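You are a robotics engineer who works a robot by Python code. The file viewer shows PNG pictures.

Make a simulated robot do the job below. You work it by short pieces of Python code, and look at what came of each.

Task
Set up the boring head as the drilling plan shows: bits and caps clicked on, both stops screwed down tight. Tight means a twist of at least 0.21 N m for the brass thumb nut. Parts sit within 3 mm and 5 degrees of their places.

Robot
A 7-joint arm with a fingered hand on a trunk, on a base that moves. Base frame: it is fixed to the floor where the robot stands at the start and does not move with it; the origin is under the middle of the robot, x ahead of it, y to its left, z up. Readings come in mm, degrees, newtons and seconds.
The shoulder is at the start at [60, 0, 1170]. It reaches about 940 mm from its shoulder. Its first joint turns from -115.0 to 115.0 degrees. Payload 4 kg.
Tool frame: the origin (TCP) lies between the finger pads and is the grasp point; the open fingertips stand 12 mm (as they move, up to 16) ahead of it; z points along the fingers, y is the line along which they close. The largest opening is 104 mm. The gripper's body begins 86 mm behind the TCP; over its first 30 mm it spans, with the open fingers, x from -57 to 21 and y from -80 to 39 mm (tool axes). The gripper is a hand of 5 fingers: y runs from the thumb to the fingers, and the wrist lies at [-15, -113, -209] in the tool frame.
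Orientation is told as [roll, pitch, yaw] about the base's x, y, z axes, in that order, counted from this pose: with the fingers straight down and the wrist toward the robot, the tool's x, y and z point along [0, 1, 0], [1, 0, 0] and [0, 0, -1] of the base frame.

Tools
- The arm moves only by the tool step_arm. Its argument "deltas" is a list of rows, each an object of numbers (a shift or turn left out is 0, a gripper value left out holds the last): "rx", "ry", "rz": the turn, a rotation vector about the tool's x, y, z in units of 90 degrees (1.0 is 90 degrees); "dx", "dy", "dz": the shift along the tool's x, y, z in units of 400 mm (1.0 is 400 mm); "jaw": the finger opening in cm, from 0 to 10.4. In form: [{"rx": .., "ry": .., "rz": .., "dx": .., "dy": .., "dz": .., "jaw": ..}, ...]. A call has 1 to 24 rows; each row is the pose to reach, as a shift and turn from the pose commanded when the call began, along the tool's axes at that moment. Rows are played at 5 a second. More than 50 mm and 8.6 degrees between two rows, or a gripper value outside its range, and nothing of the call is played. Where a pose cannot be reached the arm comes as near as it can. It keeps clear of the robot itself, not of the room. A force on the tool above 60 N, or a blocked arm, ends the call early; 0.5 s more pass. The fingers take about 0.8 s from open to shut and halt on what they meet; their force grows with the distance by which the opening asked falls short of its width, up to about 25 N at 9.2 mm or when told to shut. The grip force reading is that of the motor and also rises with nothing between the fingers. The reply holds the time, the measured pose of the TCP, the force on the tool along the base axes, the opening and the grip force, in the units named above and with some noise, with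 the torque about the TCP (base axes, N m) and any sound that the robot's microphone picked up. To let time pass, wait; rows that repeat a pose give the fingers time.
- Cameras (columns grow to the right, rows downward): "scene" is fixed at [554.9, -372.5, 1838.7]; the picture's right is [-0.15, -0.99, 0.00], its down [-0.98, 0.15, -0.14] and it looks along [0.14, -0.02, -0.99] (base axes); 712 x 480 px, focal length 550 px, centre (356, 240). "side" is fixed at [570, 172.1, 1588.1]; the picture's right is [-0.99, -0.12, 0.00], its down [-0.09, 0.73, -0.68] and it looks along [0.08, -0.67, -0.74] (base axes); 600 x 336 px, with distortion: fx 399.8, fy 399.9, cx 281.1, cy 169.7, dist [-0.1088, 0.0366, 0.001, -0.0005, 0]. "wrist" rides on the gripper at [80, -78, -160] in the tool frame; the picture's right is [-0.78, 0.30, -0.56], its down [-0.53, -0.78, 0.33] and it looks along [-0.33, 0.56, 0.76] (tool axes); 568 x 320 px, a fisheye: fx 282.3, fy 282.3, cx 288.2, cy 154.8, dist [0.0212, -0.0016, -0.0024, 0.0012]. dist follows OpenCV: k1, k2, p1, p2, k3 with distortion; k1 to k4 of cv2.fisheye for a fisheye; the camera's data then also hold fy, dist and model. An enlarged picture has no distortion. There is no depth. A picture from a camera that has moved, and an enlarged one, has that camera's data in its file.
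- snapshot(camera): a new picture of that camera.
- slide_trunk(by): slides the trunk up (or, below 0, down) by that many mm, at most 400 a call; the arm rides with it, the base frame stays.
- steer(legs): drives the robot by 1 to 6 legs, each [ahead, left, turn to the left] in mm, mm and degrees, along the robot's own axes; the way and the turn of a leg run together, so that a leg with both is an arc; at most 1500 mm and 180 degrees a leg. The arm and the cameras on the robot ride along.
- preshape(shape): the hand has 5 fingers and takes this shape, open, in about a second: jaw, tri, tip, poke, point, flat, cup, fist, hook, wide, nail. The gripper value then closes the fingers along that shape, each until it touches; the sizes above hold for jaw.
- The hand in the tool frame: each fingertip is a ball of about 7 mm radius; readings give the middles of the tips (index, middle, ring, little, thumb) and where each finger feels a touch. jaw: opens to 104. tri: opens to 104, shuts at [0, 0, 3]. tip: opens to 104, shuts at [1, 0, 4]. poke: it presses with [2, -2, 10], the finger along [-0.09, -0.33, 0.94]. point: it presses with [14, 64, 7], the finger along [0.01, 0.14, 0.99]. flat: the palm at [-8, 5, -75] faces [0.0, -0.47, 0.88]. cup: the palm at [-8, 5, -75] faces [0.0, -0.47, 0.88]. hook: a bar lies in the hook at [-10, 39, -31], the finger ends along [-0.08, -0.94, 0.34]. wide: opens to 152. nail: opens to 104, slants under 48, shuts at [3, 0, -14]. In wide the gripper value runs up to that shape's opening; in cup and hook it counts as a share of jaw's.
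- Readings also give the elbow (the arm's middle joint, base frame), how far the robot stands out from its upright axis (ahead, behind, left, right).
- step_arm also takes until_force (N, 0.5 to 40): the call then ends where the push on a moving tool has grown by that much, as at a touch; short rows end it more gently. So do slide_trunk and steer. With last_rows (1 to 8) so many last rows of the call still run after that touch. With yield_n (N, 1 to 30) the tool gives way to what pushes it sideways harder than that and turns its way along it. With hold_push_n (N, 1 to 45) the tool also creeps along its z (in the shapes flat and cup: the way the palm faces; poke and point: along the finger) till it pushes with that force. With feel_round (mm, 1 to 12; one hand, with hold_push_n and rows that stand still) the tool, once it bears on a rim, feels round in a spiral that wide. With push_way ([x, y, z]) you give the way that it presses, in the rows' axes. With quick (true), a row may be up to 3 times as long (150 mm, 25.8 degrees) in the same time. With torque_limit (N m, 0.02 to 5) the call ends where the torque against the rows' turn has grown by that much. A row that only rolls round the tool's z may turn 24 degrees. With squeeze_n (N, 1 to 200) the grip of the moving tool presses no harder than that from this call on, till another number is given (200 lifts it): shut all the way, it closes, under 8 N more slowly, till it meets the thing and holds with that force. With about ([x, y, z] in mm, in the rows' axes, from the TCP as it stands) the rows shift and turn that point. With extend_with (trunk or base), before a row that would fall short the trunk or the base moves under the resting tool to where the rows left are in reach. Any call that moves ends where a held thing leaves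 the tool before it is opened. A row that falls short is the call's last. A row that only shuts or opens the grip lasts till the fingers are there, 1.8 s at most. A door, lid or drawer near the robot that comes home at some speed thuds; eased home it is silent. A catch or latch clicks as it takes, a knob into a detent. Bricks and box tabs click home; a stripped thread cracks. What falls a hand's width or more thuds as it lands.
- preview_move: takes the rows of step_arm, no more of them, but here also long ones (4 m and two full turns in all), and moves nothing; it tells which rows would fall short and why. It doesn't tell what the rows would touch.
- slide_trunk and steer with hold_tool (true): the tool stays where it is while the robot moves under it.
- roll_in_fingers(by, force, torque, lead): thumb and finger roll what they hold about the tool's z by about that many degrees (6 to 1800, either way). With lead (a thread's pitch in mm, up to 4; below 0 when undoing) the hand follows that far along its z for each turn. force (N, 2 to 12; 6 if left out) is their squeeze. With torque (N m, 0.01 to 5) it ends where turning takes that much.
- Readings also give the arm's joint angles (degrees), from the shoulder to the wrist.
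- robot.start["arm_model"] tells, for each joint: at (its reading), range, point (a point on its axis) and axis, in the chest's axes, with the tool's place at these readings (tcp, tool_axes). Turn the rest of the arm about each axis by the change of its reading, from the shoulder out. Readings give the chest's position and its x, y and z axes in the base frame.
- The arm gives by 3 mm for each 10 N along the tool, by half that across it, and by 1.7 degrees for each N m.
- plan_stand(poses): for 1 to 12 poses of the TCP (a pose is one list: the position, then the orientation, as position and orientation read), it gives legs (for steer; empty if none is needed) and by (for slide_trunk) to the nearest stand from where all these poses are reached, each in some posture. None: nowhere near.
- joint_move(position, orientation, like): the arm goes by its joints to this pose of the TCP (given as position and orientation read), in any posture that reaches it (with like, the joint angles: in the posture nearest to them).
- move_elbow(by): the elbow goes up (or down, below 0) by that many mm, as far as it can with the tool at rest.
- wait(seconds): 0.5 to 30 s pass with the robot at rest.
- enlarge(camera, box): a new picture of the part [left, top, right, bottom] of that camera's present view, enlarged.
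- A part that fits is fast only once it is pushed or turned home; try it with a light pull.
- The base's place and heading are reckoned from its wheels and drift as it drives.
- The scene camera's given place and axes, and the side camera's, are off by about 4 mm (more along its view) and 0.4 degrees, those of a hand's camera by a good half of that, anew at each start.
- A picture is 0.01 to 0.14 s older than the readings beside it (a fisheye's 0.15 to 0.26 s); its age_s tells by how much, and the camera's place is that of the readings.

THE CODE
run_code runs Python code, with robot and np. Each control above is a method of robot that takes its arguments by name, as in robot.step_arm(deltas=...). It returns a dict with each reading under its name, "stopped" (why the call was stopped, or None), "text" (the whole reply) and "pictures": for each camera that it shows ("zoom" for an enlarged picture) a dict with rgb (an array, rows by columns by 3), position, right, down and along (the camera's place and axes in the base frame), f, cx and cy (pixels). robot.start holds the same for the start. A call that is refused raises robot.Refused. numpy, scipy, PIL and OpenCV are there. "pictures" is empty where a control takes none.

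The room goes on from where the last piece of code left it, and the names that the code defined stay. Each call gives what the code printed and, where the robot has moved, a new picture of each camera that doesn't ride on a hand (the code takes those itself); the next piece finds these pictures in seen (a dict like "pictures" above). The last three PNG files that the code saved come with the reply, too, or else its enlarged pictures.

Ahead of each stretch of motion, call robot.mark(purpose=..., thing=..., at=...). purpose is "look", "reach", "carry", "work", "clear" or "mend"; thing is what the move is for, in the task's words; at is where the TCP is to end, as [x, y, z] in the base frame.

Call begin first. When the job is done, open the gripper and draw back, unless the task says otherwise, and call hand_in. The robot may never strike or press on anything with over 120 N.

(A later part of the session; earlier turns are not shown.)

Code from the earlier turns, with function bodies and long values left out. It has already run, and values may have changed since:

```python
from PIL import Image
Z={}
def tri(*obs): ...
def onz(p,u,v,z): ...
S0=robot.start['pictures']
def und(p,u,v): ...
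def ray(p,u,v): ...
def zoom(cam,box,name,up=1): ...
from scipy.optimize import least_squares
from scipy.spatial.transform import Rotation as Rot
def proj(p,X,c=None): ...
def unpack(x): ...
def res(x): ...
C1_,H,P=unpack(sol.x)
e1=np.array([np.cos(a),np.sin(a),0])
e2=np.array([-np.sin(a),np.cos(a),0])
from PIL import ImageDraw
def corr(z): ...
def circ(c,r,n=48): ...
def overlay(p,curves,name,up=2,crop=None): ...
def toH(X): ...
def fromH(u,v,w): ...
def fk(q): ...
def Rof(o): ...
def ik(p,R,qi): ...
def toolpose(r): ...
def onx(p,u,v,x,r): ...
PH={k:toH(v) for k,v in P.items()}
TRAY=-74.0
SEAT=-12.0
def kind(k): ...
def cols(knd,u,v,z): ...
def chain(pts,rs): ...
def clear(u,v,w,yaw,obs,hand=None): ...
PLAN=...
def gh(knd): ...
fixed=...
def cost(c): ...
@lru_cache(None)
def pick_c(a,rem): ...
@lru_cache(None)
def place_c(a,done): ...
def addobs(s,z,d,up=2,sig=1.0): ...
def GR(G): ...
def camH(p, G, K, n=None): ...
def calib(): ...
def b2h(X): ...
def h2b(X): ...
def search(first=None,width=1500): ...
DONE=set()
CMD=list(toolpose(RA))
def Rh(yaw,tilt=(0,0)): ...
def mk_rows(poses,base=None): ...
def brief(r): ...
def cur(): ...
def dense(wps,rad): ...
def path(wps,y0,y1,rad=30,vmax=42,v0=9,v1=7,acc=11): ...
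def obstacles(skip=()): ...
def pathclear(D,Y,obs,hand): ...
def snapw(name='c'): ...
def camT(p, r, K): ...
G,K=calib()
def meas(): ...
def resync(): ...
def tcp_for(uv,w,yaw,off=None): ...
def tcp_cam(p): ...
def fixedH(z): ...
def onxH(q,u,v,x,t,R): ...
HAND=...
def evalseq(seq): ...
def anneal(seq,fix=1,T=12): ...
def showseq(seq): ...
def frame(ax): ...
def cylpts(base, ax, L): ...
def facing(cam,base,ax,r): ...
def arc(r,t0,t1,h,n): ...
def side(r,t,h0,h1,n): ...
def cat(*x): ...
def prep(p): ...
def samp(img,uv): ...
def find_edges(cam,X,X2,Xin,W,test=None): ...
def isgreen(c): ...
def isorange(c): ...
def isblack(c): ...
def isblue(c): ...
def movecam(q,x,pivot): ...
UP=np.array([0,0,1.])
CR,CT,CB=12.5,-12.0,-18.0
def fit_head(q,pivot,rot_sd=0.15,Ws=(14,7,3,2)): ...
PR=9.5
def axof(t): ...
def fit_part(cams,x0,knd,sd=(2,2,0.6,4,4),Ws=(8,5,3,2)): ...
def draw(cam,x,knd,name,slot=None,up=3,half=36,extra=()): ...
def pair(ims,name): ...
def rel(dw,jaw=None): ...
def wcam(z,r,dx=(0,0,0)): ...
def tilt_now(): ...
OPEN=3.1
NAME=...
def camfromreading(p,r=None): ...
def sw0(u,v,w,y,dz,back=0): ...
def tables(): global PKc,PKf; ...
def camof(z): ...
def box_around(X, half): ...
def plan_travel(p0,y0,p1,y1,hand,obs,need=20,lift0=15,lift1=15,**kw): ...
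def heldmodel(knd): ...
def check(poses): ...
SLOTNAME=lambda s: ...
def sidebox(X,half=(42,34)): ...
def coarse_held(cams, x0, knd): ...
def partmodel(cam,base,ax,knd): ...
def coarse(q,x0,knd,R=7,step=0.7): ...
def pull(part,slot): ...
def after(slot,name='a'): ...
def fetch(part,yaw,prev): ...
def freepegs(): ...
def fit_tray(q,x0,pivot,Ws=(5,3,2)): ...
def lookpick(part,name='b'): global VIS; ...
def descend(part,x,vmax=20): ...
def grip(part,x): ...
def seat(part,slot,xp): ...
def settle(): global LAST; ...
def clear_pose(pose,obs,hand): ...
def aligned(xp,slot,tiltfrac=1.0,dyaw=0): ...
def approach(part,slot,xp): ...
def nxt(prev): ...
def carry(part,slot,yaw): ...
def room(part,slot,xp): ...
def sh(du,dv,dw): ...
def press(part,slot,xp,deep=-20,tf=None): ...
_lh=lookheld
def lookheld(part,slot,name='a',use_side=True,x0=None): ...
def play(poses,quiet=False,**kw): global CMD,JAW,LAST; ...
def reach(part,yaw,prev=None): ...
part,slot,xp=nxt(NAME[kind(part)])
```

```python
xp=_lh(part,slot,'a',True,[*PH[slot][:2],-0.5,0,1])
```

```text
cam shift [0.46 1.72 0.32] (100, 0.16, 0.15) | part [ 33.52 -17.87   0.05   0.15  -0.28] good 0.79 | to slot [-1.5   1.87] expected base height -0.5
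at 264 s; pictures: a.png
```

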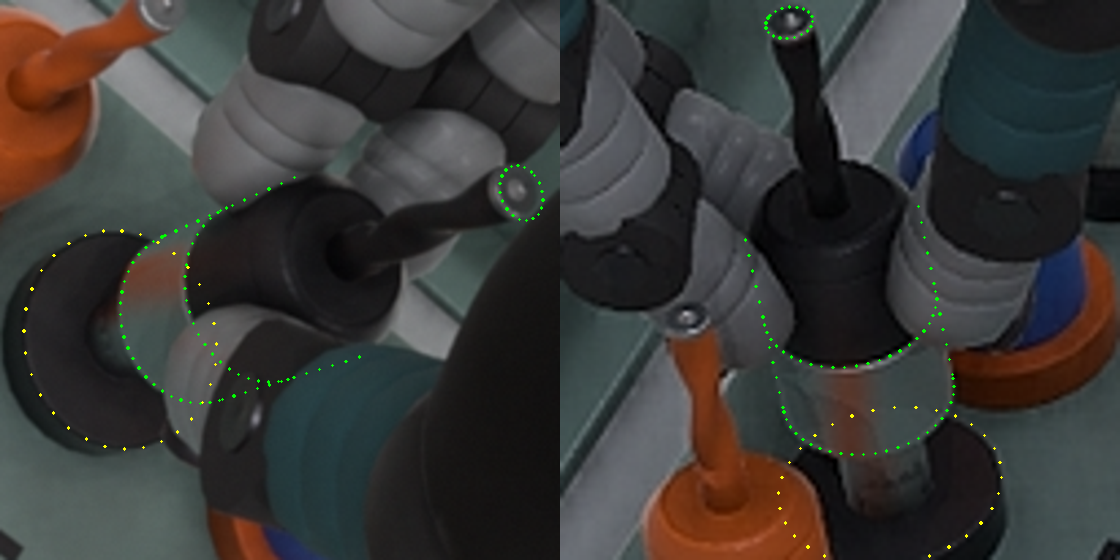

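```python
robot.mark(purpose='work',thing='press short black bit onto back spindle 5',at=[float(x) for x in rel(-12)[0]])
w0=meas()[2]
r=play([sh(-0.9,1.1,0.7),sh(-1.5,1.9,0.4),sh(-1.5,1.9,-2),sh(-1.5,1.9,-4.8)],until_force=5.5)
b=meas()[2]-w0;print(b)
if not(r['stopped'] or r['force'][2]>3.5) or b<-2.6:
    r=play([rel(d) for d in(-3,-7,-11,-15.5)],until_force=22)
    assert 'snap' in r['text']
    assert pull(part,slot)
print(sorted(DONE))
def pts_on(z,pts,w): return np.array([onz(fixedH(z),u,v,w) for u,v in pts])
cL=pts_on('t1',[(77,40),(193,45),(181,227),(62,222)],-51.9);cR=pts_on('t3',[(414,56),(530,71),(511,251),(394,236)],-51.9)
for c in (cL,cR):
    a=((c[0]-c[3])+(c[1]-c[2]))/2;b=((c[0]-c[1])+(c[3]-c[2]))/2
    print(c.mean(0),np.linalg.norm(a),np.linalg.norm(b),np.degrees(np.arctan2(a[1],a[0])),np.degrees(np.arctan2(-b[0],b[1])))
print('railsL',pts_on('h1',[(67,177),(87,177),(79,381),(58,380),(212,180),(232,180),(224,384),(204,383)],-44))
print('railsR',pts_on('h3',[(441,147),(461,147),(461,352),(441,351),(586,151),(606,151),(607,355),(587,354)],-44))
Z['nL']=zoom('side',[245,272,290,305],None);Z['nR']=zoom('side',[305,122,345,150],None);Z['sL']=zoom('side',[150,222,200,262],'c')
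pair([Image.fromarray(Z[k]['rgb']) for k in('nL','nR')],'a')
```

```text
t 265.8 H [ 33.8 -18.4  26.9] ori [-0.7 -1.8  9.9] F [ 0.5 -0.2 -1.3] T [-0.02, -0.06, -0.01] gap 8.3 grip 19.9 | touch: [[6.3, 6.0, 4.5], [-6.8, 8.5, 4.4], -, -, [-0.8, -8.0, 3.1]] ; joints allow a turn about the tool's z of: [90.0, -60.0] ; stopped in row 4: the force on the tool changed by as much as was asked; the commanded pose now lies on the row's line, as far along as the tool got
0.9998932159928415
['B1', 'B2', 'B3', 'B4', 'B6', 'B7', 'B8', 'F1', 'F2', 'F3', 'F4', 'F5', 'F6', 'F7', 'F8']
[-157.74  235.26  -51.9 ] 55.865685585762066 35.86072623345605 -1.1310369929563484 -1.0052465023472592
[-167.37 -199.81  -51.9 ] 55.390431049912216 35.47808185722765 -6.637821864628338 -5.954534348447737
railsL [[ 31.62 226.12 -44.  ]
 [ 31.78 219.91 -44.  ]
 [-33.15 219.09 -44.  ]
 [-33.   225.57 -44.  ]
 [ 31.79 181.08 -44.  ]
 [ 31.94 174.87 -44.  ]
 [-32.98 174.47 -44.  ]
 [-32.82 180.63 -44.  ]]
railsR [[  32.28 -174.78  -44.  ]
 [  32.44 -180.97  -44.  ]
 [ -32.64 -180.56  -44.  ]
 [ -32.47 -174.43  -44.  ]
 [  32.12 -219.66  -44.  ]
 [  32.28 -225.85  -44.  ]
 [ -32.46 -225.34  -44.  ]
 [ -32.29 -219.21  -44.  ]]
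at 266 s; pictures: scene, side, c.png, a.png
```

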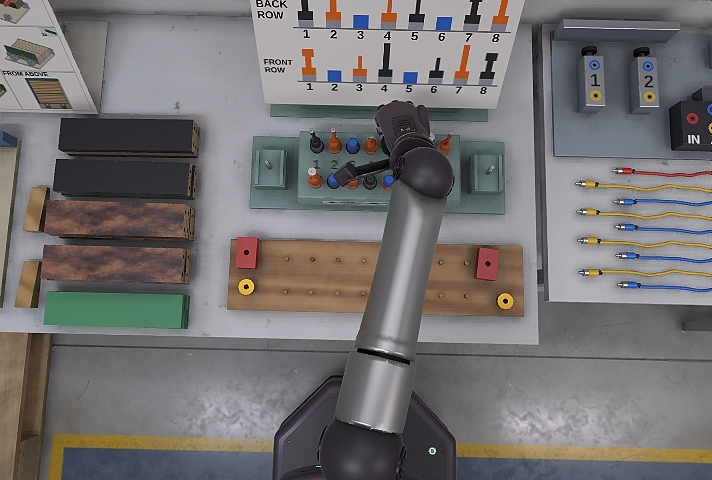

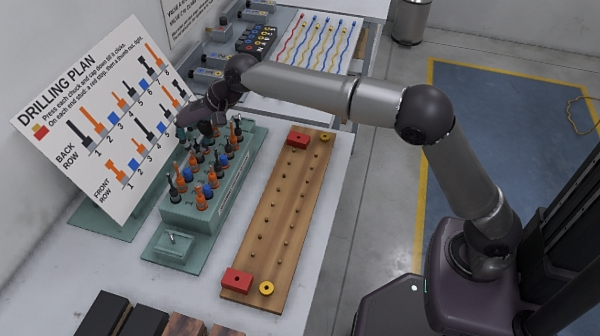

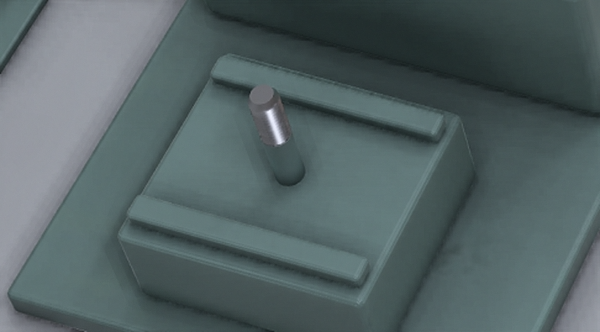

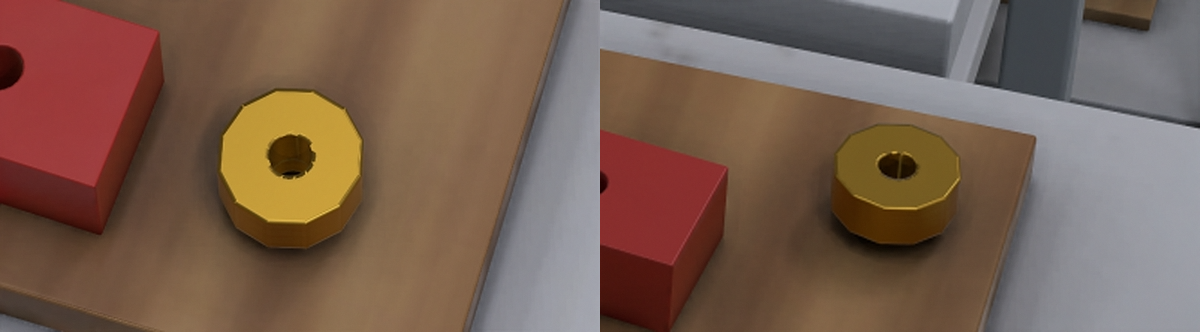

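```python
xp=_lh(part,slot,'a',True,[33,-17,0.3,0,0]);print(b2h(CMD[0]))
```

```text
cam shift [-0.99  1.96 -0.81] (100, 0.15, 0.09) | part [ 33.75 -18.4   -1.19   1.64   0.75] good 0.85 | to slot [-1.73  2.4 ] expected base height 0.3
[ 33.04 -16.37  25.86]
at 266 s; pictures: a.png
```

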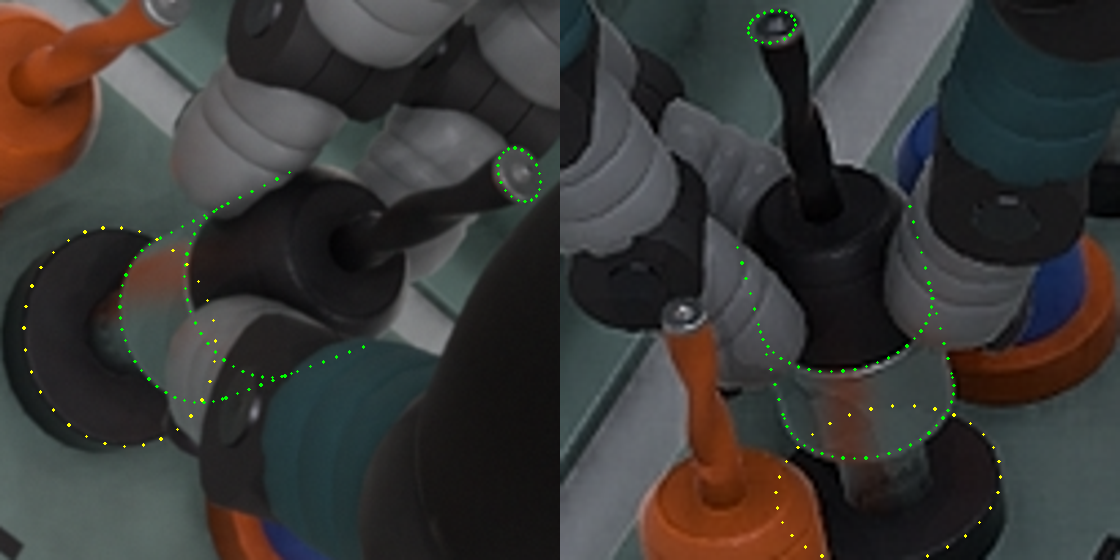

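```python
robot.mark(purpose='mend',thing='short black bit caught on the top of back spindle 5',at=[float(x) for x in rel(3.5)[0]])
r=play([sh(0,0,2.5),sh(-1.0,1.3,3.8)]);settle()
xp=lookheld(part,slot,'a',x0=[*PH[slot][:2],3.5,1,0])
```

```text
t 266.5 H [ 30.7 -16.8  28.4] ori [-0.7 -1.9  9.9] F [ 0.1  1.4 -1.6] T [0.0, 0.0, 0.0] gap 7.7 grip 20.6 | touch: [[5.6, 6.1, 4.3], [-6.4, 8.1, 3.5], -, -, [-0.5, -7.7, 3.6]] ; joints allow a turn about the tool's z of: [90.0, -60.0]
cam shift [0.88 2.07 0.28] (93, 0.11, 0.09) | part [ 31.67 -15.     3.24   0.25  -0.12] good 0.87 | to slot [ 0.35 -1.  ] expected base height 3.5
at 267 s; pictures: scene, side, a.png
```

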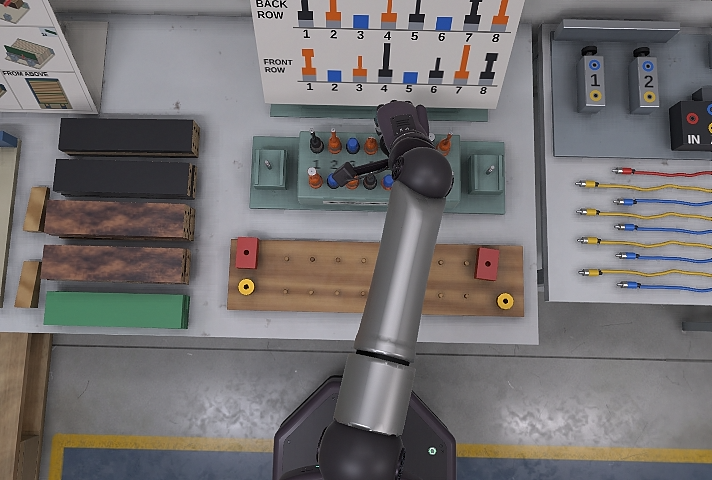

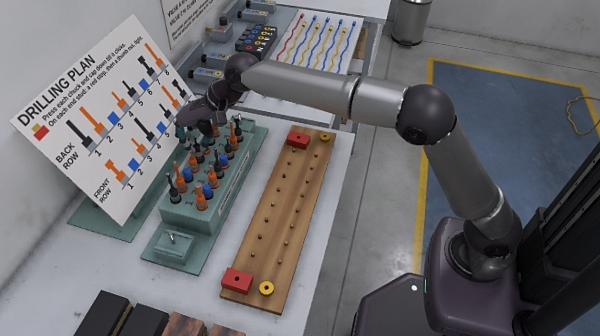

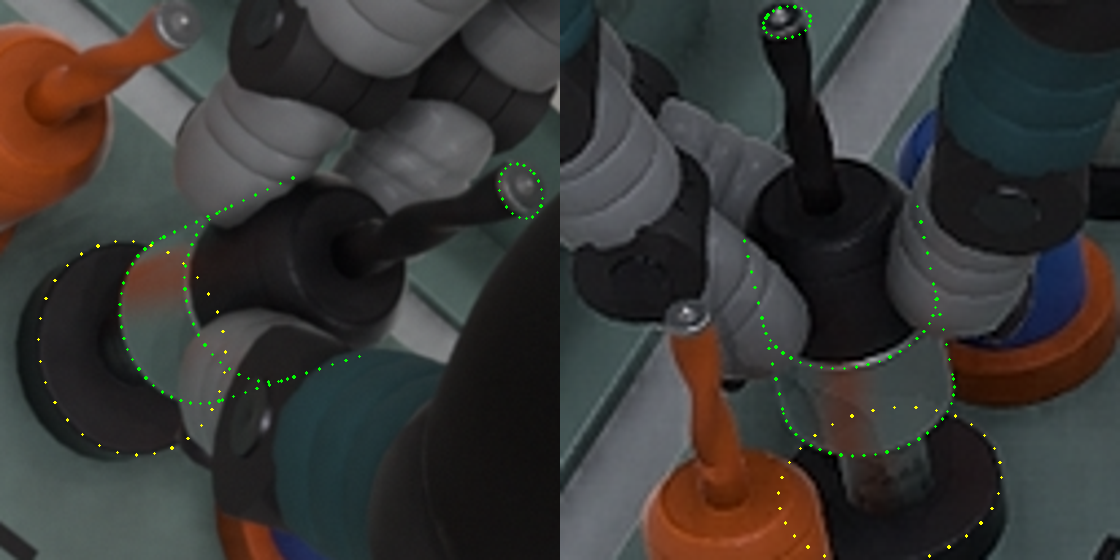

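```python
xp[:2]=PH[slot][:2]+0.7*(xp[:2]-PH[slot][:2]);xp[3:]=0
seat(part,slot,xp);print(len(DONE));after(slot)
```

```text
t 268.2 H [ 32.8 -16.2  22.9] ori [-0.8 -1.9  9.9] F [ 2.1 -1.2  3.2] T [-0.04, -0.02, 0.03] gap 8.0 grip 20.1 | touch: [[7.4, 6.4, 3.8], [-6.2, 8.6, 4.5], -, -, [-0.1, -8.7, 3.3]] ; joints allow a turn about the tool's z of: [100.0, -60.0]
t 269.5 H [ 31.7 -16.4  13.7] ori [-1.  -2.2  9.9] F [-0.8 -1.4 10. ] T [-0.02, 0.05, -0.02] gap 8.1 grip 20.1 | touch: [[5.7, 5.2, 2.6], [-7.2, 8.8, 4.4], -, -, [-0.2, -8.3, 2.7]] ; joints allow a turn about the tool's z of: [100.0, -60.0] ; heard: snap
base height -11.7
t 270.2 H [ 31.3 -17.7  15.2] ori [-0.8 -1.5  9.8] F [ 1.  -1.9 -3.6] T [-0.07, -0.04, -0.06] gap 7.9 grip 19.7 | touch: [[6.1, 5.2, 3.1], [-7.2, 8.1, 4.5], -, -, [-0.7, -8.7, 3.5]] ; joints allow a turn about the tool's z of: [100.0, -60.0]
rise 1.5
16
at 270 s; pictures: scene, side, a.png
```

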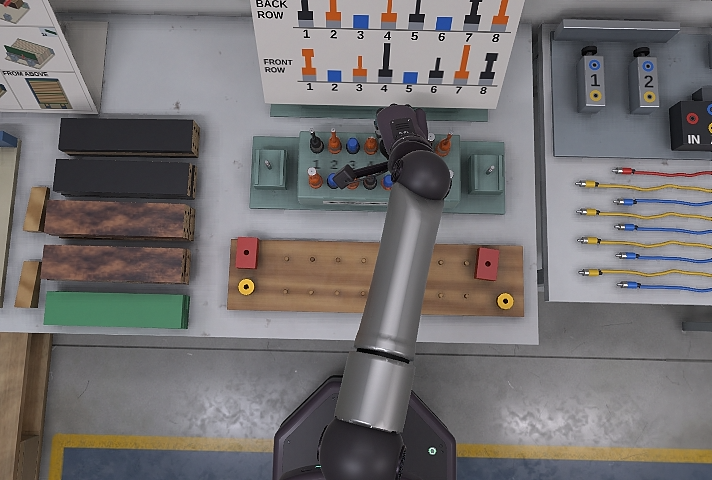

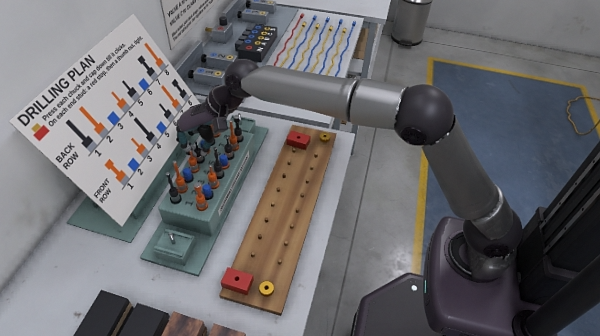

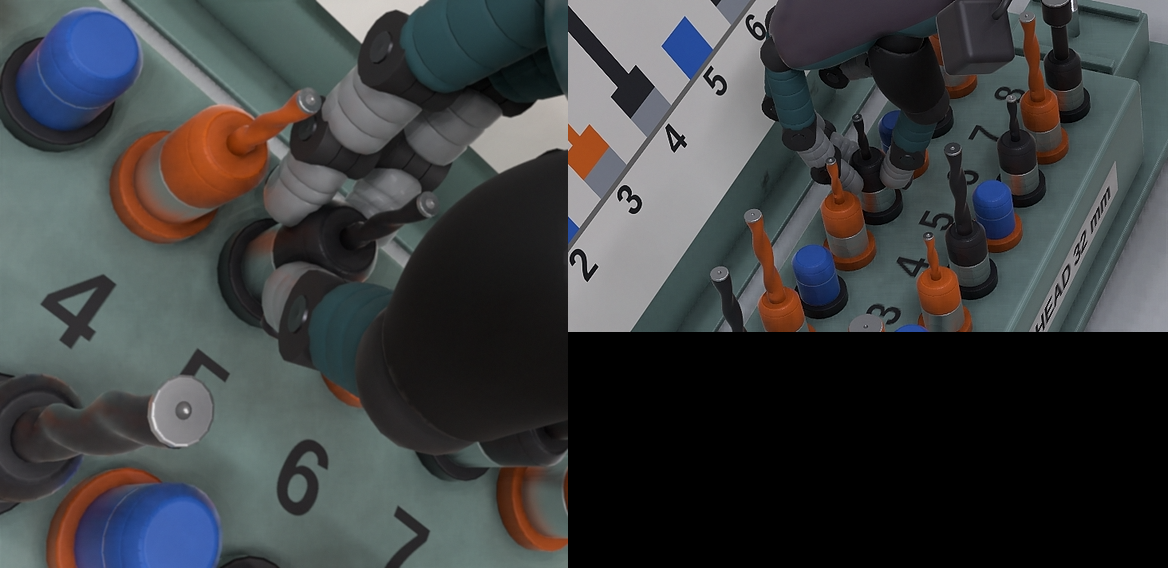

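```python
w1H=camH(Z['w1'],np.r_[H[:3],0,0,H[3]],np.zeros(6))
def wH(z):
    p=corr(z);Rg=np.array([e1,e2,[0,0,1.]]).T;q=dict(p);q['position']=Rg.T@(p['position']-H[:3])
    for k in('right','down','along'): q[k]=Rg.T@p[k]
    return q
print('plate BL',tri((fixedH('h1'),50,97),(fixedH('hs1'),76,209)))
print('plate FL',tri((fixedH('hs1'),373,299),(wH('w2'),290,115)))
print('plate BR',tri((fixedH('h3'),618,71),(fixedH('hs3'),241,74)))
print('plate FR',tri((fixedH('hs3'),472,120),(camH(Z['wa'],G,K),522,246)))
print('railL outer front top',tri((fixedH('h1'),58,380),(fixedH('sL'),361,262),(wH('w1'),42,158)))
print('seatL FL top',tri((fixedH('h1'),48,385),(fixedH('sL'),358,301),(wH('w1'),30,160)))
print('seatL BR top',tri((fixedH('h1'),247,178),(fixedH('sL'),228,53)))
print('seatL FR top',tri((fixedH('h1'),239,390),(fixedH('sL'),459,116),(wH('w1'),118,249)))
def seg(a,b,n):
    a,b=np.array(a,float),np.array(b,float);s=np.linspace(0.06,0.94,n)[:,None];return a+(b-a)*s,np.tile((b-a)/np.linalg.norm(b-a)*0.3,(n,1))
def seatmodel(sg):
    E=[]
    for v in (174.6,180.8,219.3,225.6): E.append(seg((-32.4,sg*v,-44),(32.2,sg*v,-44),14))
    for v0,v1 in((174.6,180.8),(219.3,225.6)):
        for u in(-32.4,32.2): E.append(seg((u,sg*v0,-44),(u,sg*v1,-44),3))
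    return E
cs=[np.array([X[0],X[-1]]) for X,_ in seatmodel(1)]+[circ([0,200,-11.3],3.2),circ([0,200,-47.5],4)]+[circ([*PH['nutL'][:2],w],r) for w,r in((-57.5,14.6),(-57.5,4.7),(-69.5,14.6))]
overlay(fixedH('sL'),cs,'a',2);overlay(fixedH('nL'),cs,'b',2)
```

```text
plate BL (array([ 67.38, 238.88, -74.31]), [0.1, 0.1])
plate FL (array([-71.53, 238.55, -78.42]), [0.3, 0.3])
plate BR (array([  70.29, -239.4 ,  -79.32]), [0.3, 0.3])
plate FR (array([ -69.79, -238.82,  -78.45]), [0.5, 0.5])
railL outer front top (array([-34.25, 224.06, -39.75]), [0.7, 1.3, 1.2])
seatL FL top (array([-33.67, 229.05, -48.35]), [0.4, 0.2, 0.4])
seatL BR top (array([ 33.98, 170.84, -48.62]), [0.2, 0.2])
seatL FR top (array([-33.7 , 170.53, -49.49]), [0.3, 0.3, 0.1])
at 270 s; pictures: a.png, b.png
```

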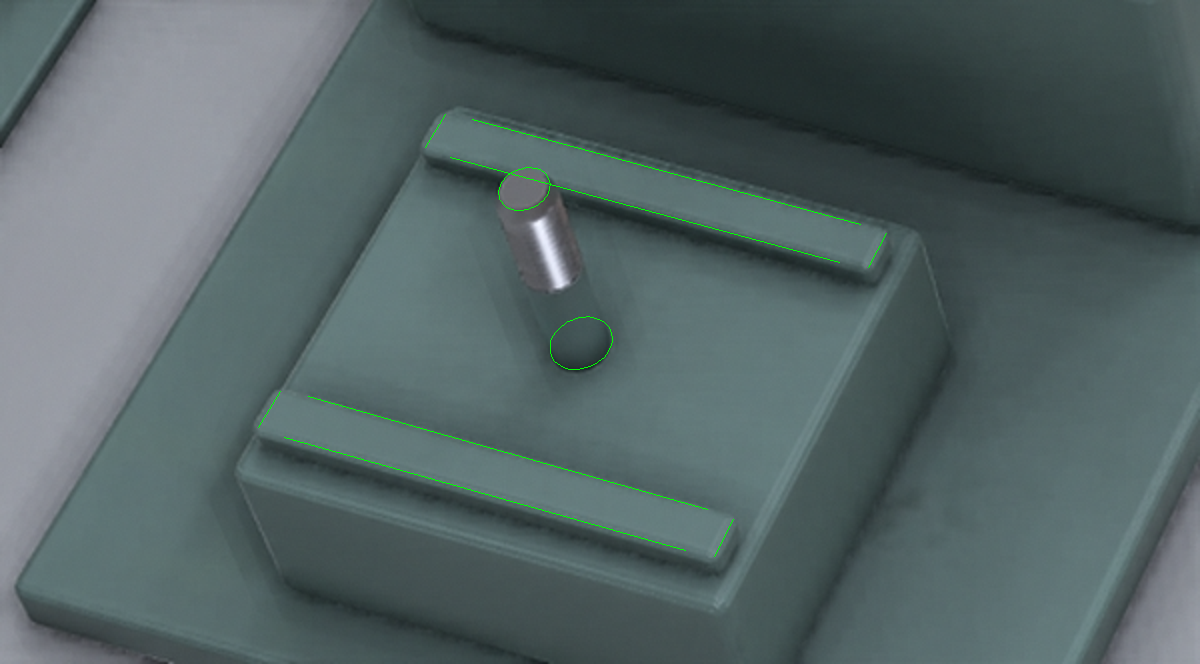

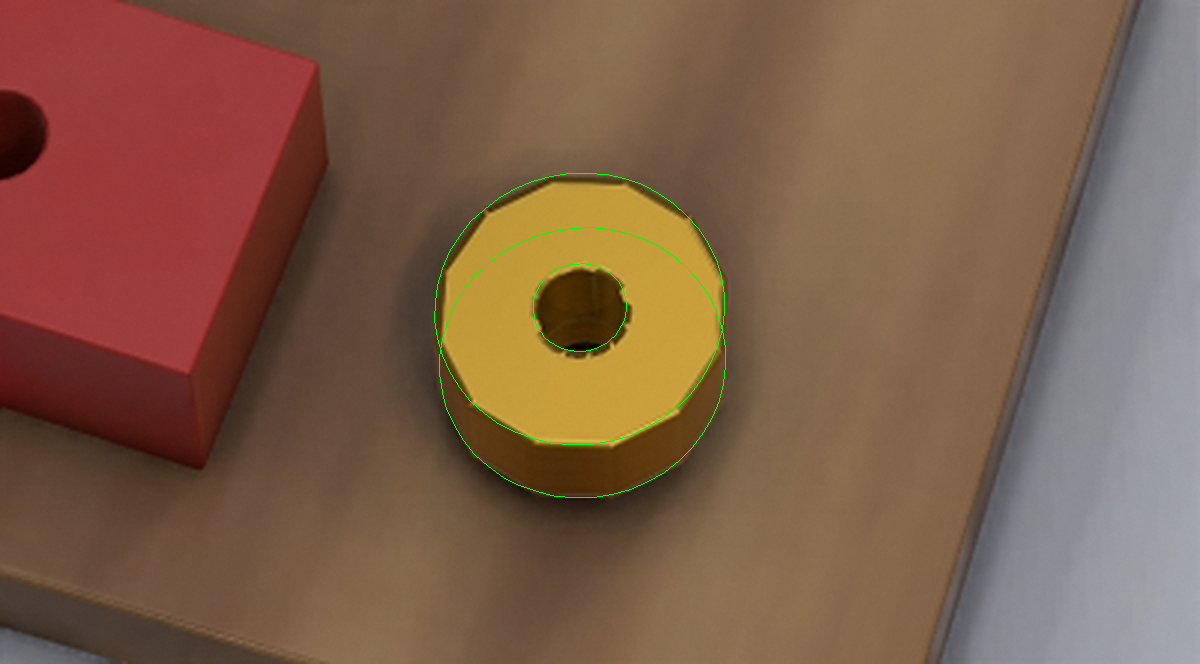

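```python
def widen(d):
    h=HAND.copy();s=np.clip((h[:,2]+86)/89,0,1)**0.8;n=21
    h[:2*n,1]+=d*s[:2*n];h[4*n:,1]-=d*s[4*n:];return h
SD=np.array([27.9,17.9,22.0])
def boxR(x): return Rot.from_euler('xyz',x[3:6],degrees=True).as_matrix()
def boxmodel(cam,x):
    # local points (origin: middle of the bottom face) on the outline and the hole's rim, with tangents
    R=boxR(x);c=R.T@(cam['position']-x[:3]);a,b,h=SD
    vis={(0,1):c[0]>a,(0,-1):c[0]<-a,(1,1):c[1]>b,(1,-1):c[1]<-b,(2,1):c[2]>h,(2,-1):c[2]<0}
    lim={0:(-a,a),1:(-b,b),2:(0,h)};E=[]
    for ax in range(3):
        i,j=[k for k in range(3) if k!=ax]
        for si in(-1,1):
            for sj in(-1,1):
                if vis[(i,si)] or vis[(j,sj)]:
                    p=np.zeros(3);p[i]=lim[i][si>0];p[j]=lim[j][sj>0];q=p.copy();p[ax],q[ax]=lim[ax]
                    E.append(seg(p,q,int(np.linalg.norm(p-q)/2)))
    t=np.linspace(0,6.2,24);E.append((np.stack([5*np.cos(t),5*np.sin(t),0*t+h],1),0.3*np.stack([-np.sin(t),np.cos(t),0*t],1)))
    return cat(*E)
def isred(c): return (c[...,0]>1.7*c[...,1])&(c[...,0]>1.7*c[...,2])&(c[...,1]<1.35*c[...,2]+4)
def fit_box(cams,x0,sd,Ws=(12,6,3,2)):
    x=np.array(x0,float);x0=x.copy()
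    for W in Ws:
        E=[]
        for c in cams:
            L,dL=boxmodel(c,x);T=lambda L: x[:3]+L@boxR(x).T
            Wc=max(2,round(W*c['f']/np.linalg.norm(c['position']-x[:3])/4.5))
            e,n,ok,w=find_edges(c,T(L),T(L+dL),T(L*0+[0,0,11]),Wc,lambda i,o: isred(i)|isred(o));E.append((c,L[ok],e[ok],n[ok],w[ok]))
        f=lambda x: np.concatenate([((proj(c,x[:3]+L@boxR(x).T)-e)*n).sum(1)*w/0.7 for c,L,e,n,w in E]+[(x-x0)/sd])
        s=least_squares(f,x,loss='cauchy',f_scale=1.0 if W<6 else 3);x=s.x
    return x,(len(s.fun),round(float(np.mean(abs(s.fun)<1)),2))
def drawpts(cam,sets,centre,half):
    c=proj(cam,centre);hp=half*cam['f']/np.linalg.norm(cam['position']-centre);box=[int(c[0]-hp),int(c[1]-hp),int(c[0]+hp),int(c[1]+hp)]
    S=560/(box[2]-box[0]);im=Image.fromarray(cam['rgb']).crop(box).resize((560,560),Image.BICUBIC);d=ImageDraw.Draw(im)
    for X,col in zip(sets,[(0,255,0),(255,255,0),(0,255,255)]):
        for a in (proj(cam,X)-box[:2]+0.5)*S: d.ellipse([a[0]-1.2,a[1]-1.2,a[0]+1.2,a[1]+1.2],fill=col)
    return im
def boxpts(cam,x): return x[:3]+boxmodel(cam,x)[0]@boxR(x).T
STOP={'R':np.array([-167.3,-199.8,TRAY,0,0,-6.3]),'L':np.array([-157.7,235.4,TRAY,0,0,-1.1])}
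def lookstop(s,name='b'):
    global VIS
    x0=STOP[s];p=zoom('wrist',box_around(x0[:3]+[0,0,11],85),None);q=camfromreading(p)
    x,info=fit_box([q],x0,np.array([3,3,1.0,0.1,0.1,0.5]));VIS=meas()-(x-x0)[:3]
    print('vis-reading',VIS-meas(),'vis-cmd',VIS-b2h(CMD[0]),'yaw',x[5],info)
    im=drawpts(q,[boxpts(q,x)],x[:3]+[0,0,11],58)
    if name: im.save(name+'.png')
    return im
def travel(p1,yaw,hand,obs,jaw=None,jawfrom=0.45,**kw):
    p0,y0=cur();t0=tilt_now();k=dict(lift0=25,lift1=16,v0=6,v1=4,acc=8,vmax=38);k.update(kw)
    L,rows,ha,hb,c=plan_travel(p0,y0,p1,yaw,hand,obs,**k);print('heights',round(ha),round(hb),'clear',round(c,1),'rows',len(rows))
    s=np.cumsum(np.linalg.norm(np.diff(np.r_[[p0],rows[:,:3]],axis=0),axis=1))
    poses=[(h2b(q[:3]),Rh(q[3],t0*(1-np.clip((si-12)/90,0,1))),jaw if (jaw is not None and q[4]>jawfrom) else None) for q,si in zip(rows,s)];check(poses);return poses
def bodyobs(): return [(u,v,25,-18) for u in(-28,0,28) for v in np.arange(-118,119,20)]+[(u,sg*v,20,-44) for u in(-14,14) for v in(190,210) for sg in(1,-1)]
SGH=16.5
SOFF={'R':np.array([0.3,-0.5,0]),'L':np.array([-3.5,-0.5,0])}
p1=tcp_for(STOP['R'],-28,-6.3,SOFF['R'])
poses=travel(p1,-6.3,HAND,obstacles()+bodyobs(),jaw=7.4,jawfrom=0.55)
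robot.mark(purpose='clear',thing='short black bit',at=[float(x) for x in CMD[0]])
play([(CMD[0],CMD[1],OPEN)],quiet=True)
robot.mark(purpose='reach',thing='right red stop',at=[float(x) for x in h2b([*p1[:2],TRAY+SGH])])
r=play(poses);print(r['fingertips'],r['joint angles']);lookstop('R')
Z['chk']=zoom('side',[140,110,270,230],'a',2)
```

```text
heights 112 93 clear 6.2 rows 16
t 275.5 H [-168.5 -203.1  -24.8] ori [-0.3  0.  -6.2] F [-0.7  0.2 -0.6] T [-0.01, 0.02, 0.02] gap 73.8 grip 0.1 | joints allow a turn about the tool's z of: [160.0, -120.0]
[[8.9, 45.0, 4.3], [-8.8, 44.5, 3.4], [-25.2, -6.6, -56.8], [-36.8, -7.6, -61.4], [0.6, -44.7, 2.7]] [7.6, 17.4, -26.3, 98.8, 38.9, 36.7, -50.6]
vis-reading [0.09 1.2  1.84] vis-cmd [-1.56 -1.76  5.08] yaw -6.77877239838638 (117, 0.97)
at 276 s; pictures: scene, side, b.png, a.png
```

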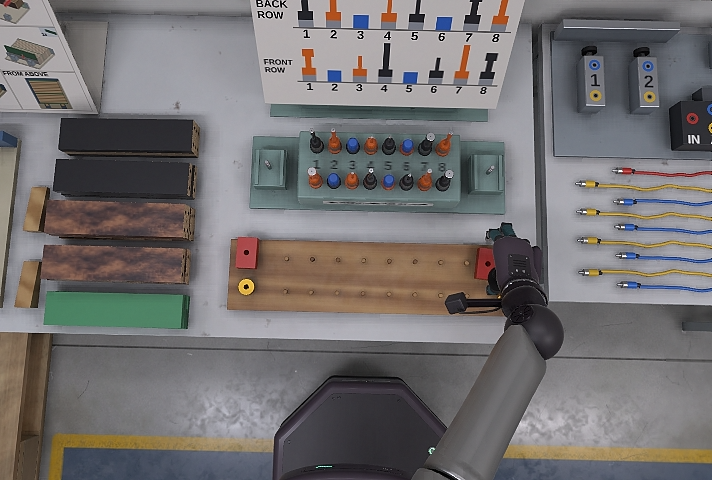

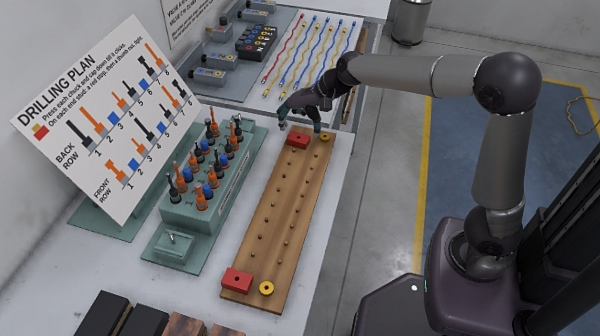

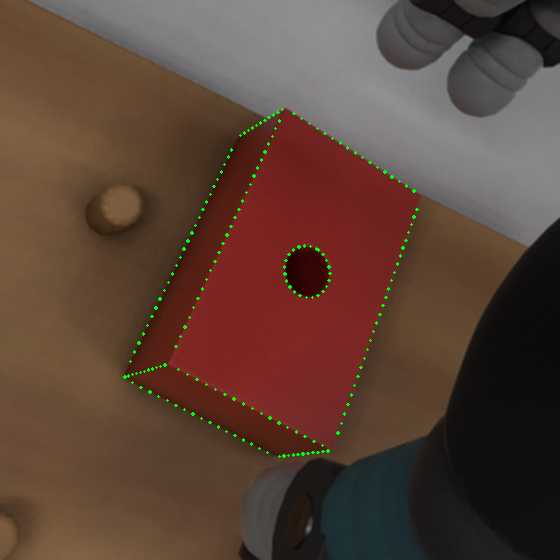

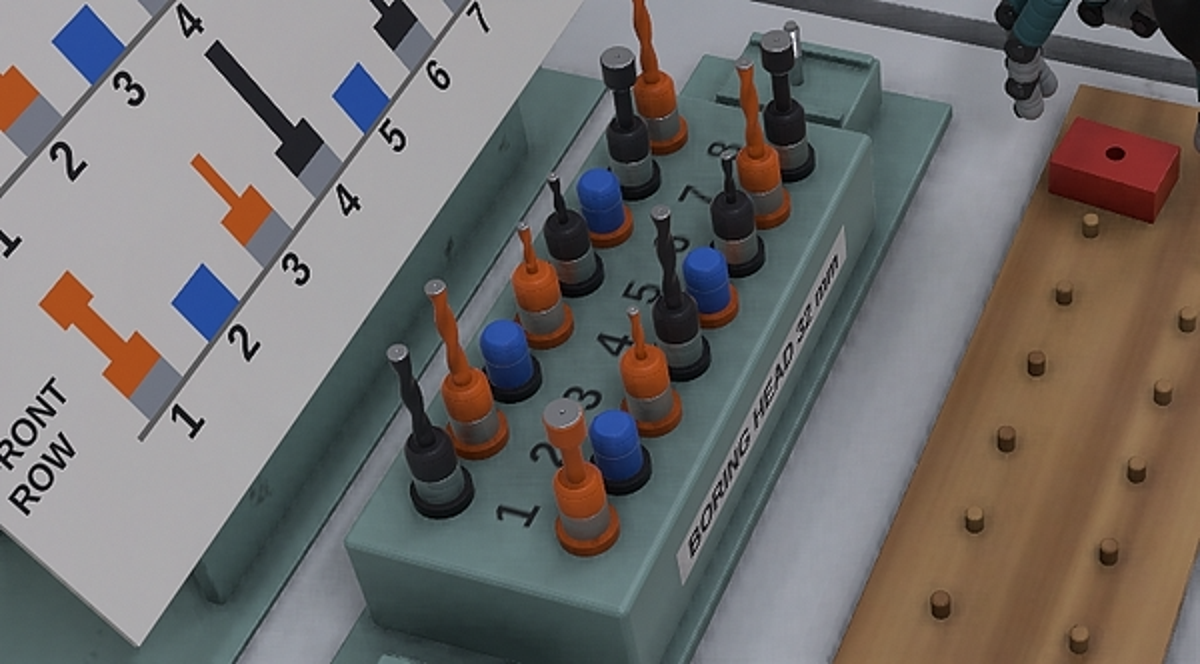

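```python
def down_to(des,vmax=16,**kw):
    p0,y=cur();d=np.r_[0.75*(des-VIS)[:2]+0.25*(des-p0)[:2],0.4*(des-VIS)[2]+0.6*(des-p0)[2]]
    rows,D,Y=path([p0,p0+[0,0,d[2]]],y,y,vmax=vmax,v0=6,v1=4,acc=6)
    return play([(h2b(q[:3]+np.r_[d[:2],0]*min(1,(i+1)/2)),CMD[1],None) for i,q in enumerate(rows)],quiet=True,**kw)
def close_at(des,pre,sq=15):
    d=des-VIS;print('last correction',d);d[2]*=0.6;tp=CMD[0]+GR(G)@d
    return play([(tp,CMD[1],pre),(tp,CMD[1],0.0)] if np.abs(d).max()>1.2 else [(CMD[0],CMD[1],0.0)],squeeze_n=sq)
des=tcp_for(STOP['R'],TRAY+SGH,-6.3,SOFF['R'])
down_to(des);im0=lookstop('R',None)
r=close_at(des,6.4);print(r['fingertips'])
p=zoom('wrist',[180,110,360,310],None);pair([im0,Image.fromarray(p['rgb'])],'b')
```

```text
vis-reading [1.57 0.15 0.03] vis-cmd [-1.72 -1.56  2.51] yaw -6.716892681710026 (88, 0.97)
last correction [ 0.55  0.24 -0.48]
t 278.7 H [-168.7 -200.7  -57.2] ori [-0.3  0.  -6.2] F [ 0.1 -1.  -0.8] T [-0.01, -0.02, 0.0] gap 49.5 grip 15.5 | mean force: [0.11, -0.03, 0.07] ; touch: [[8.8, 28.5, 3.5], [-8.9, 27.5, 4.5], -, -, [0.3, -27.7, 3.8]] ; joints allow a turn about the tool's z of: [160.0, -140.0]
[[9.7, 31.5, 4.2], [-8.6, 32.1, 4.5], [-25.7, -5.5, -61.7], [-36.4, -8.2, -67.6], [0.0, -33.1, 2.8]]
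at 279 s; pictures: scene, side, b.png
```

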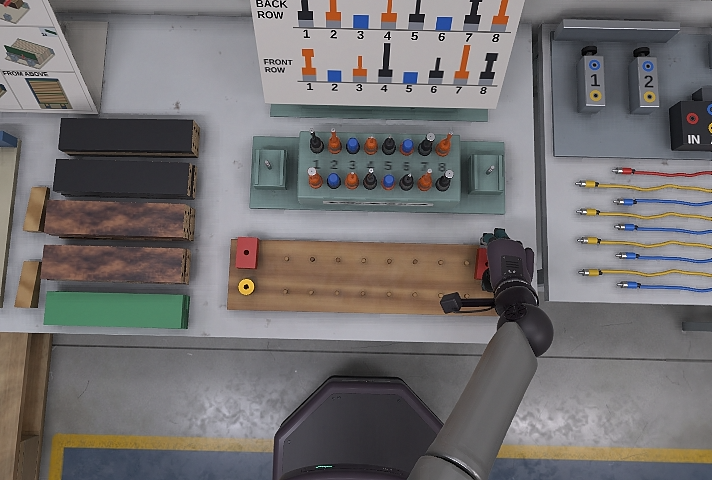

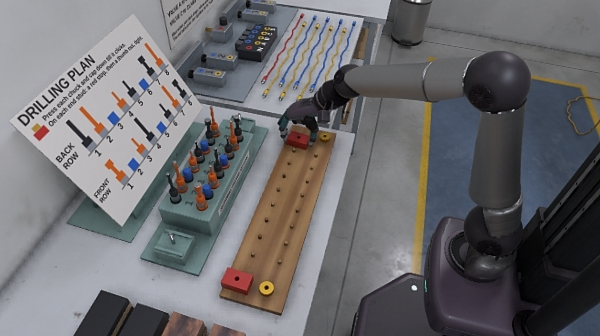

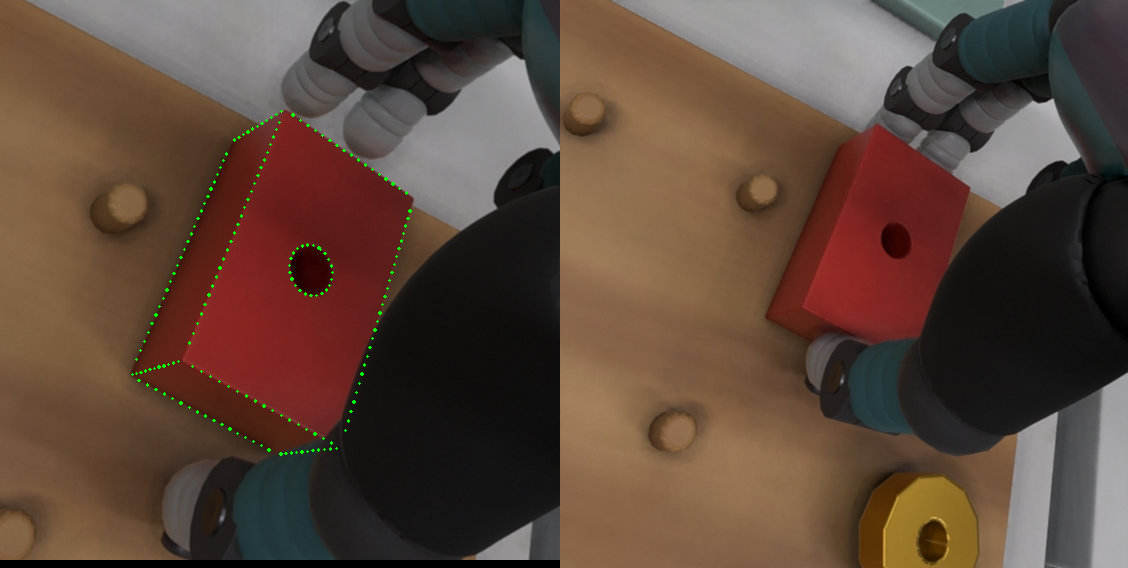

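```python
def headedges(c,sg):
    E=[]
    # rails, and outlines of the base plate against the table
    for X,d in seatmodel(sg): E.append((X,d,X+[0,-np.sign(abs(X[0,1])-(177.7 if abs(X[0,1])<200 else 222.4))*sg*2,-0.5]))
    return [np.concatenate(a) for a in zip(*E)]
def fit_cam(q,pivot,sg,Ws=(12,6,3,2)):
    prep(q);x=np.zeros(6)
    for W in Ws:
        c=movecam(q,x,pivot);E=[]
        for s in PLAN:
            b=np.r_[PH[s][:2],0];tf,hw=facing(c,b,UP,CR);hw=max(hw,0.01)
            if (b-c['position'])@c['along']<0.5*np.linalg.norm(b-c['position']): continue
            L,dL=cat(arc(CR,tf-hw,tf+hw,CB,int(2+14*hw)),arc(CR,tf+hw,tf+2*np.pi-hw,CT,int(2+14*(np.pi-hw))))
            X=cylpts(b,UP,L);ins=isorange if (int(s[1])+(s[0]=='F'))%2==0 else isblack
            e,n,ok,w=find_edges(c,X,cylpts(b,UP,L+dL),cylpts(b,UP,L*[0,1,1]),W,lambda i,o: ins(i)&isgreen(o));E.append((X[ok],e[ok],n[ok]))
        for s in PLAN:
            if PLAN[s]=='C': continue
            b=np.r_[PH[s][:2],SEAT]
            if (b-c['position'])@c['along']<0.5*np.linalg.norm(b-c['position']): continue
            tf,hw=facing(c,b,UP,PR);L,dL=arc(PR,tf-hw,tf+hw,14,16);X=cylpts(b,UP,L);ins=isorange if PLAN[s][0]=='O' else isblack
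            e,n,ok,w=find_edges(c,X,cylpts(b,UP,L+dL),cylpts(b,UP,L*[0,1,1]+[0,0,5]),W,lambda i,o: ins(i)&~ins(o));E.append((X[ok],e[ok],n[ok]))
        X,e,n=[np.concatenate(a) for a in zip(*E)]
        f=lambda x: np.r_[((proj(movecam(q,x,pivot),X)-e)*n).sum(1)/0.7,x[:3]/2,x[3:]/0.2]
        s=least_squares(f,x,loss='cauchy',f_scale=1.5 if W<8 else 4);x=s.x
    return movecam(q,x,pivot),x,(len(X),round(float(np.mean(abs(s.fun)<1)),2))
def seatpts(sg): return np.concatenate([X for X,_ in seatmodel(sg)]+[circ([0,200*sg,-48],4,16),circ([0,200*sg,-11.3],3.2,12)]+[circ([*PH[s][:2],CT],CR,24) for s in(('F1','B1') if sg>0 else('F8','B8'))])
def sidecam(X,half=(42,34)):
    Z['sv']=zoom('side',sidebox(np.array(X,float),half),None);q=fixedH('sv');q['position']=q['position']+[0.0,-0.3,-0.7];return q
def stopmodel(off): return np.array([[off[0]+a,off[1]+b,SGH-8,10] for a in(-9,9) for b in(-19,0,19)])
p1=tcp_for([0,-200],-6+SGH,0,SOFF['R'])
fixed=[o for o in fixed if not(o[2]==20 and o[1]<0)]
poses=travel(p1,0,np.r_[widen(10),stopmodel(SOFF['R'])],[o for o in obstacles() if not(o[2]==4 and o[3]<-60)]+bodyobs(),lift0=30,lift1=14,need=16,v0=5,vmax=34)
robot.mark(purpose='carry',thing='right red stop onto its stud',at=[float(x) for x in h2b([*p1[:2],-48+SGH])])
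r=play(poses);settle()
Z['v']=zoom('wrist',[130,60,380,310],None)
QV,x,info=fit_cam(camfromreading(Z['v']),meas(),-1);print(x,info)
QS=sidecam([0,-200,5])
x0=np.r_[meas()+x[:3]+[-0.5,0.3,-SGH],0,0,0]
for cams in([QV],[QS],[QV,QS]):
    xb,info=fit_box(cams,x0,np.array([3,3,1.5,3,3,3]));print(xb,info)
pair([drawpts(c,[boxpts(c,xb),seatpts(-1)],xb[:3],75) for c in(QV,QS)],'a')
```

```text
heights -23 32 clear 4.9 rows 10
t 281.3 H [   0.8 -203.2   11.4] ori [-0.2  0.  -0. ] F [-0.5  0.1 -1.4] T [0.0, -0.01, -0.02] gap 49.5 grip 15.5 | touch: [[8.5, 28.2, 4.2], [-9.4, 27.6, 4.0], -, -, [0.3, -27.9, 2.9]] ; joints allow a turn about the tool's z of: [100.0, -50.0]
[ 0.    1.98 -1.59  0.13 -0.23 -0.03] (61, 0.85)
[   0.6  -201.17   -7.38   -0.51   -0.94    0.1 ] (116, 0.97)
[   2.17 -204.43   -8.71   -0.86   -0.38    0.1 ] (130, 0.98)
[  -0.07 -200.52   -5.52   -0.75    0.05   -0.44] (178, 0.84)
at 282 s; pictures: scene, side, a.png
```

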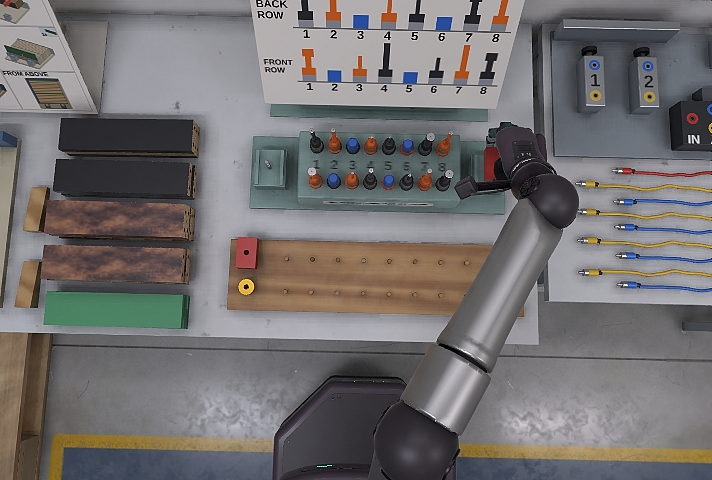

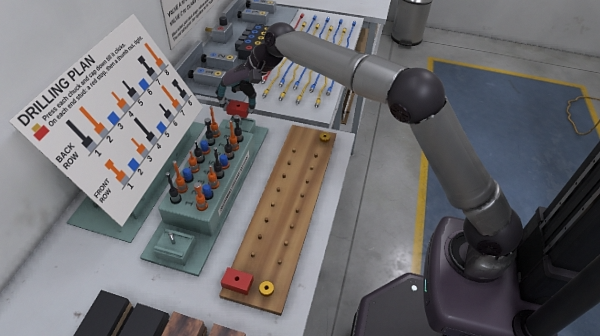

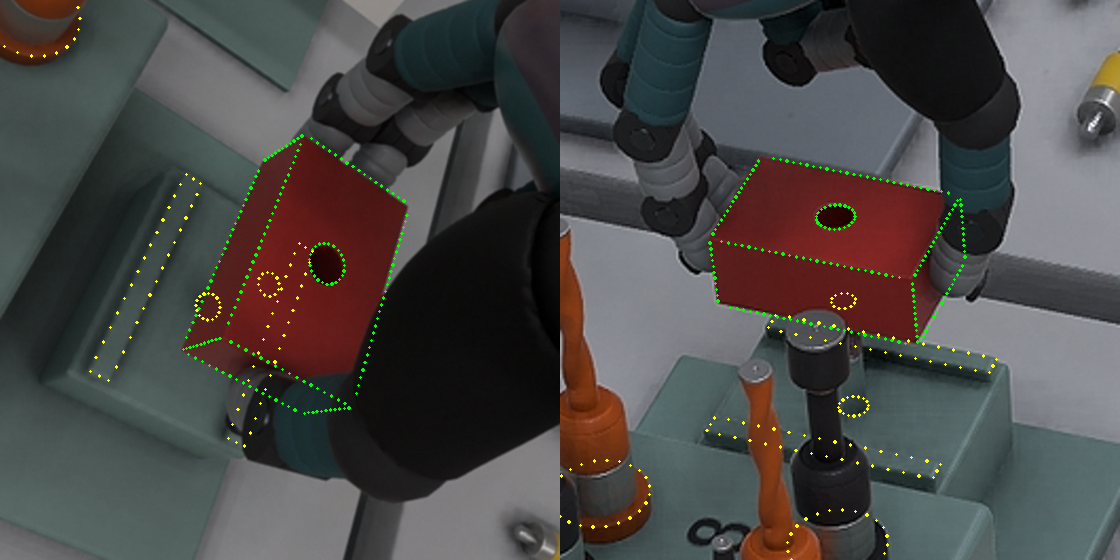

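```python
def scenecam(X,half=(45,32)):
    c=proj(S0['scene'],fromH(*X));Z['cv']=zoom('scene',[c[0]-half[0],c[1]-half[1],c[0]+half[0],c[1]+half[1]],None);return fixedH('cv')
QC=scenecam([0,-200,5])
for cams in([QS,QC],[QV,QS,QC]):
    xb,info=fit_box(cams,np.r_[0.5,-201,-6,0,0,0],np.array([3,3,2,3,3,3]),Ws=(8,5,3,2));print(xb,info)
pair([drawpts(c,[boxpts(c,xb),seatpts(-1)],xb[:3],60) for c in(QC,)],'a')
```

```text
[   0.23 -200.61   -5.44   -0.5    -0.43    0.19] (192, 0.94)
[   0.17 -200.64   -5.62   -0.73   -0.43    0.05] (249, 0.87)
at 282 s; pictures: a.png
```

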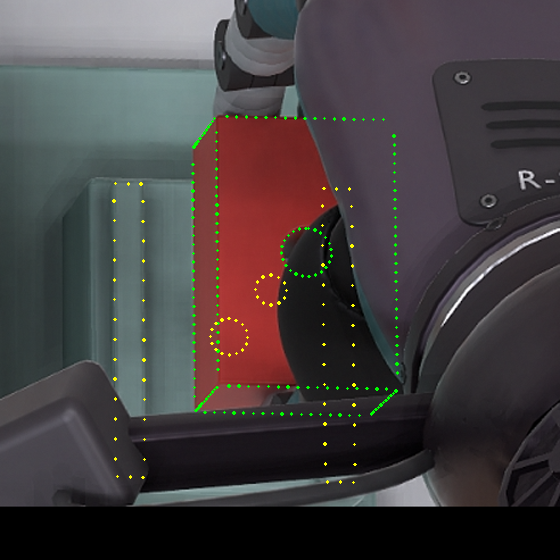

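```python
def box_aligned(xb,tv):
    pc=b2h(CMD[0]);Rc=CMD[1].copy();arm=meas()-xb[:3];bias=pc-meas();rv=Rot.from_matrix(boxR(xb).T).as_rotvec()
    def f(w,s=1.0):
        Rd=Rot.from_rotvec(rv*s).as_matrix();b=np.r_[xb[:2]+(np.array(tv)-xb[:2])*s,w]
        return (h2b(b+Rd@arm+bias),GR(G)@Rd@GR(G).T@Rc,None)
    return f
fb=box_aligned(xb,[0.05,-199.9]);w0=meas()[2]-xb[2]
r=play([fb(w) for w in(-7.5,-10,-13,-17,-22,-27,-32,-37,-41,-44,-47,-50,-52)],until_force=4.5)
print('bottom at',meas()[2]-w0)
QS=sidecam([0,-200,-30]);QC=scenecam([0,-200,-30])
xb2,info=fit_box([QS,QC],np.r_[0,-200,meas()[2]-w0,0,0,0],np.array([3,3,2,3,3,3]),Ws=(8,5,3,2));print(xb2,info)
p=zoom('wrist',[160,90,380,310],None)
pair([Image.fromarray(p['rgb']),drawpts(QS,[boxpts(QS,xb2)],xb2[:3]+[0,0,11],60)],'a')
```

```text
t 285.3 H [  -0.5 -201.9  -32.5] ori [ 0.7  0.6 -0. ] F [ 0.7 -0.5  2.1] T [-0.01, -0.02, 0.03] gap 49.3 grip 15.3 | touch: [[8.4, 27.8, 3.6], [-9.3, 27.5, 4.1], -, -, [0.0, -28.4, 2.9]] ; joints allow a turn about the tool's z of: [100.0, -50.0] ; stopped in row 13: the force on the tool changed by as much as was asked; the commanded pose now lies on the row's line, as far along as the tool got
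bottom at -49.314033688869685
[   0.07 -199.7   -48.32   -0.03   -0.24   -0.22] (140, 0.96)
at 285 s; pictures: scene, side, a.png
```

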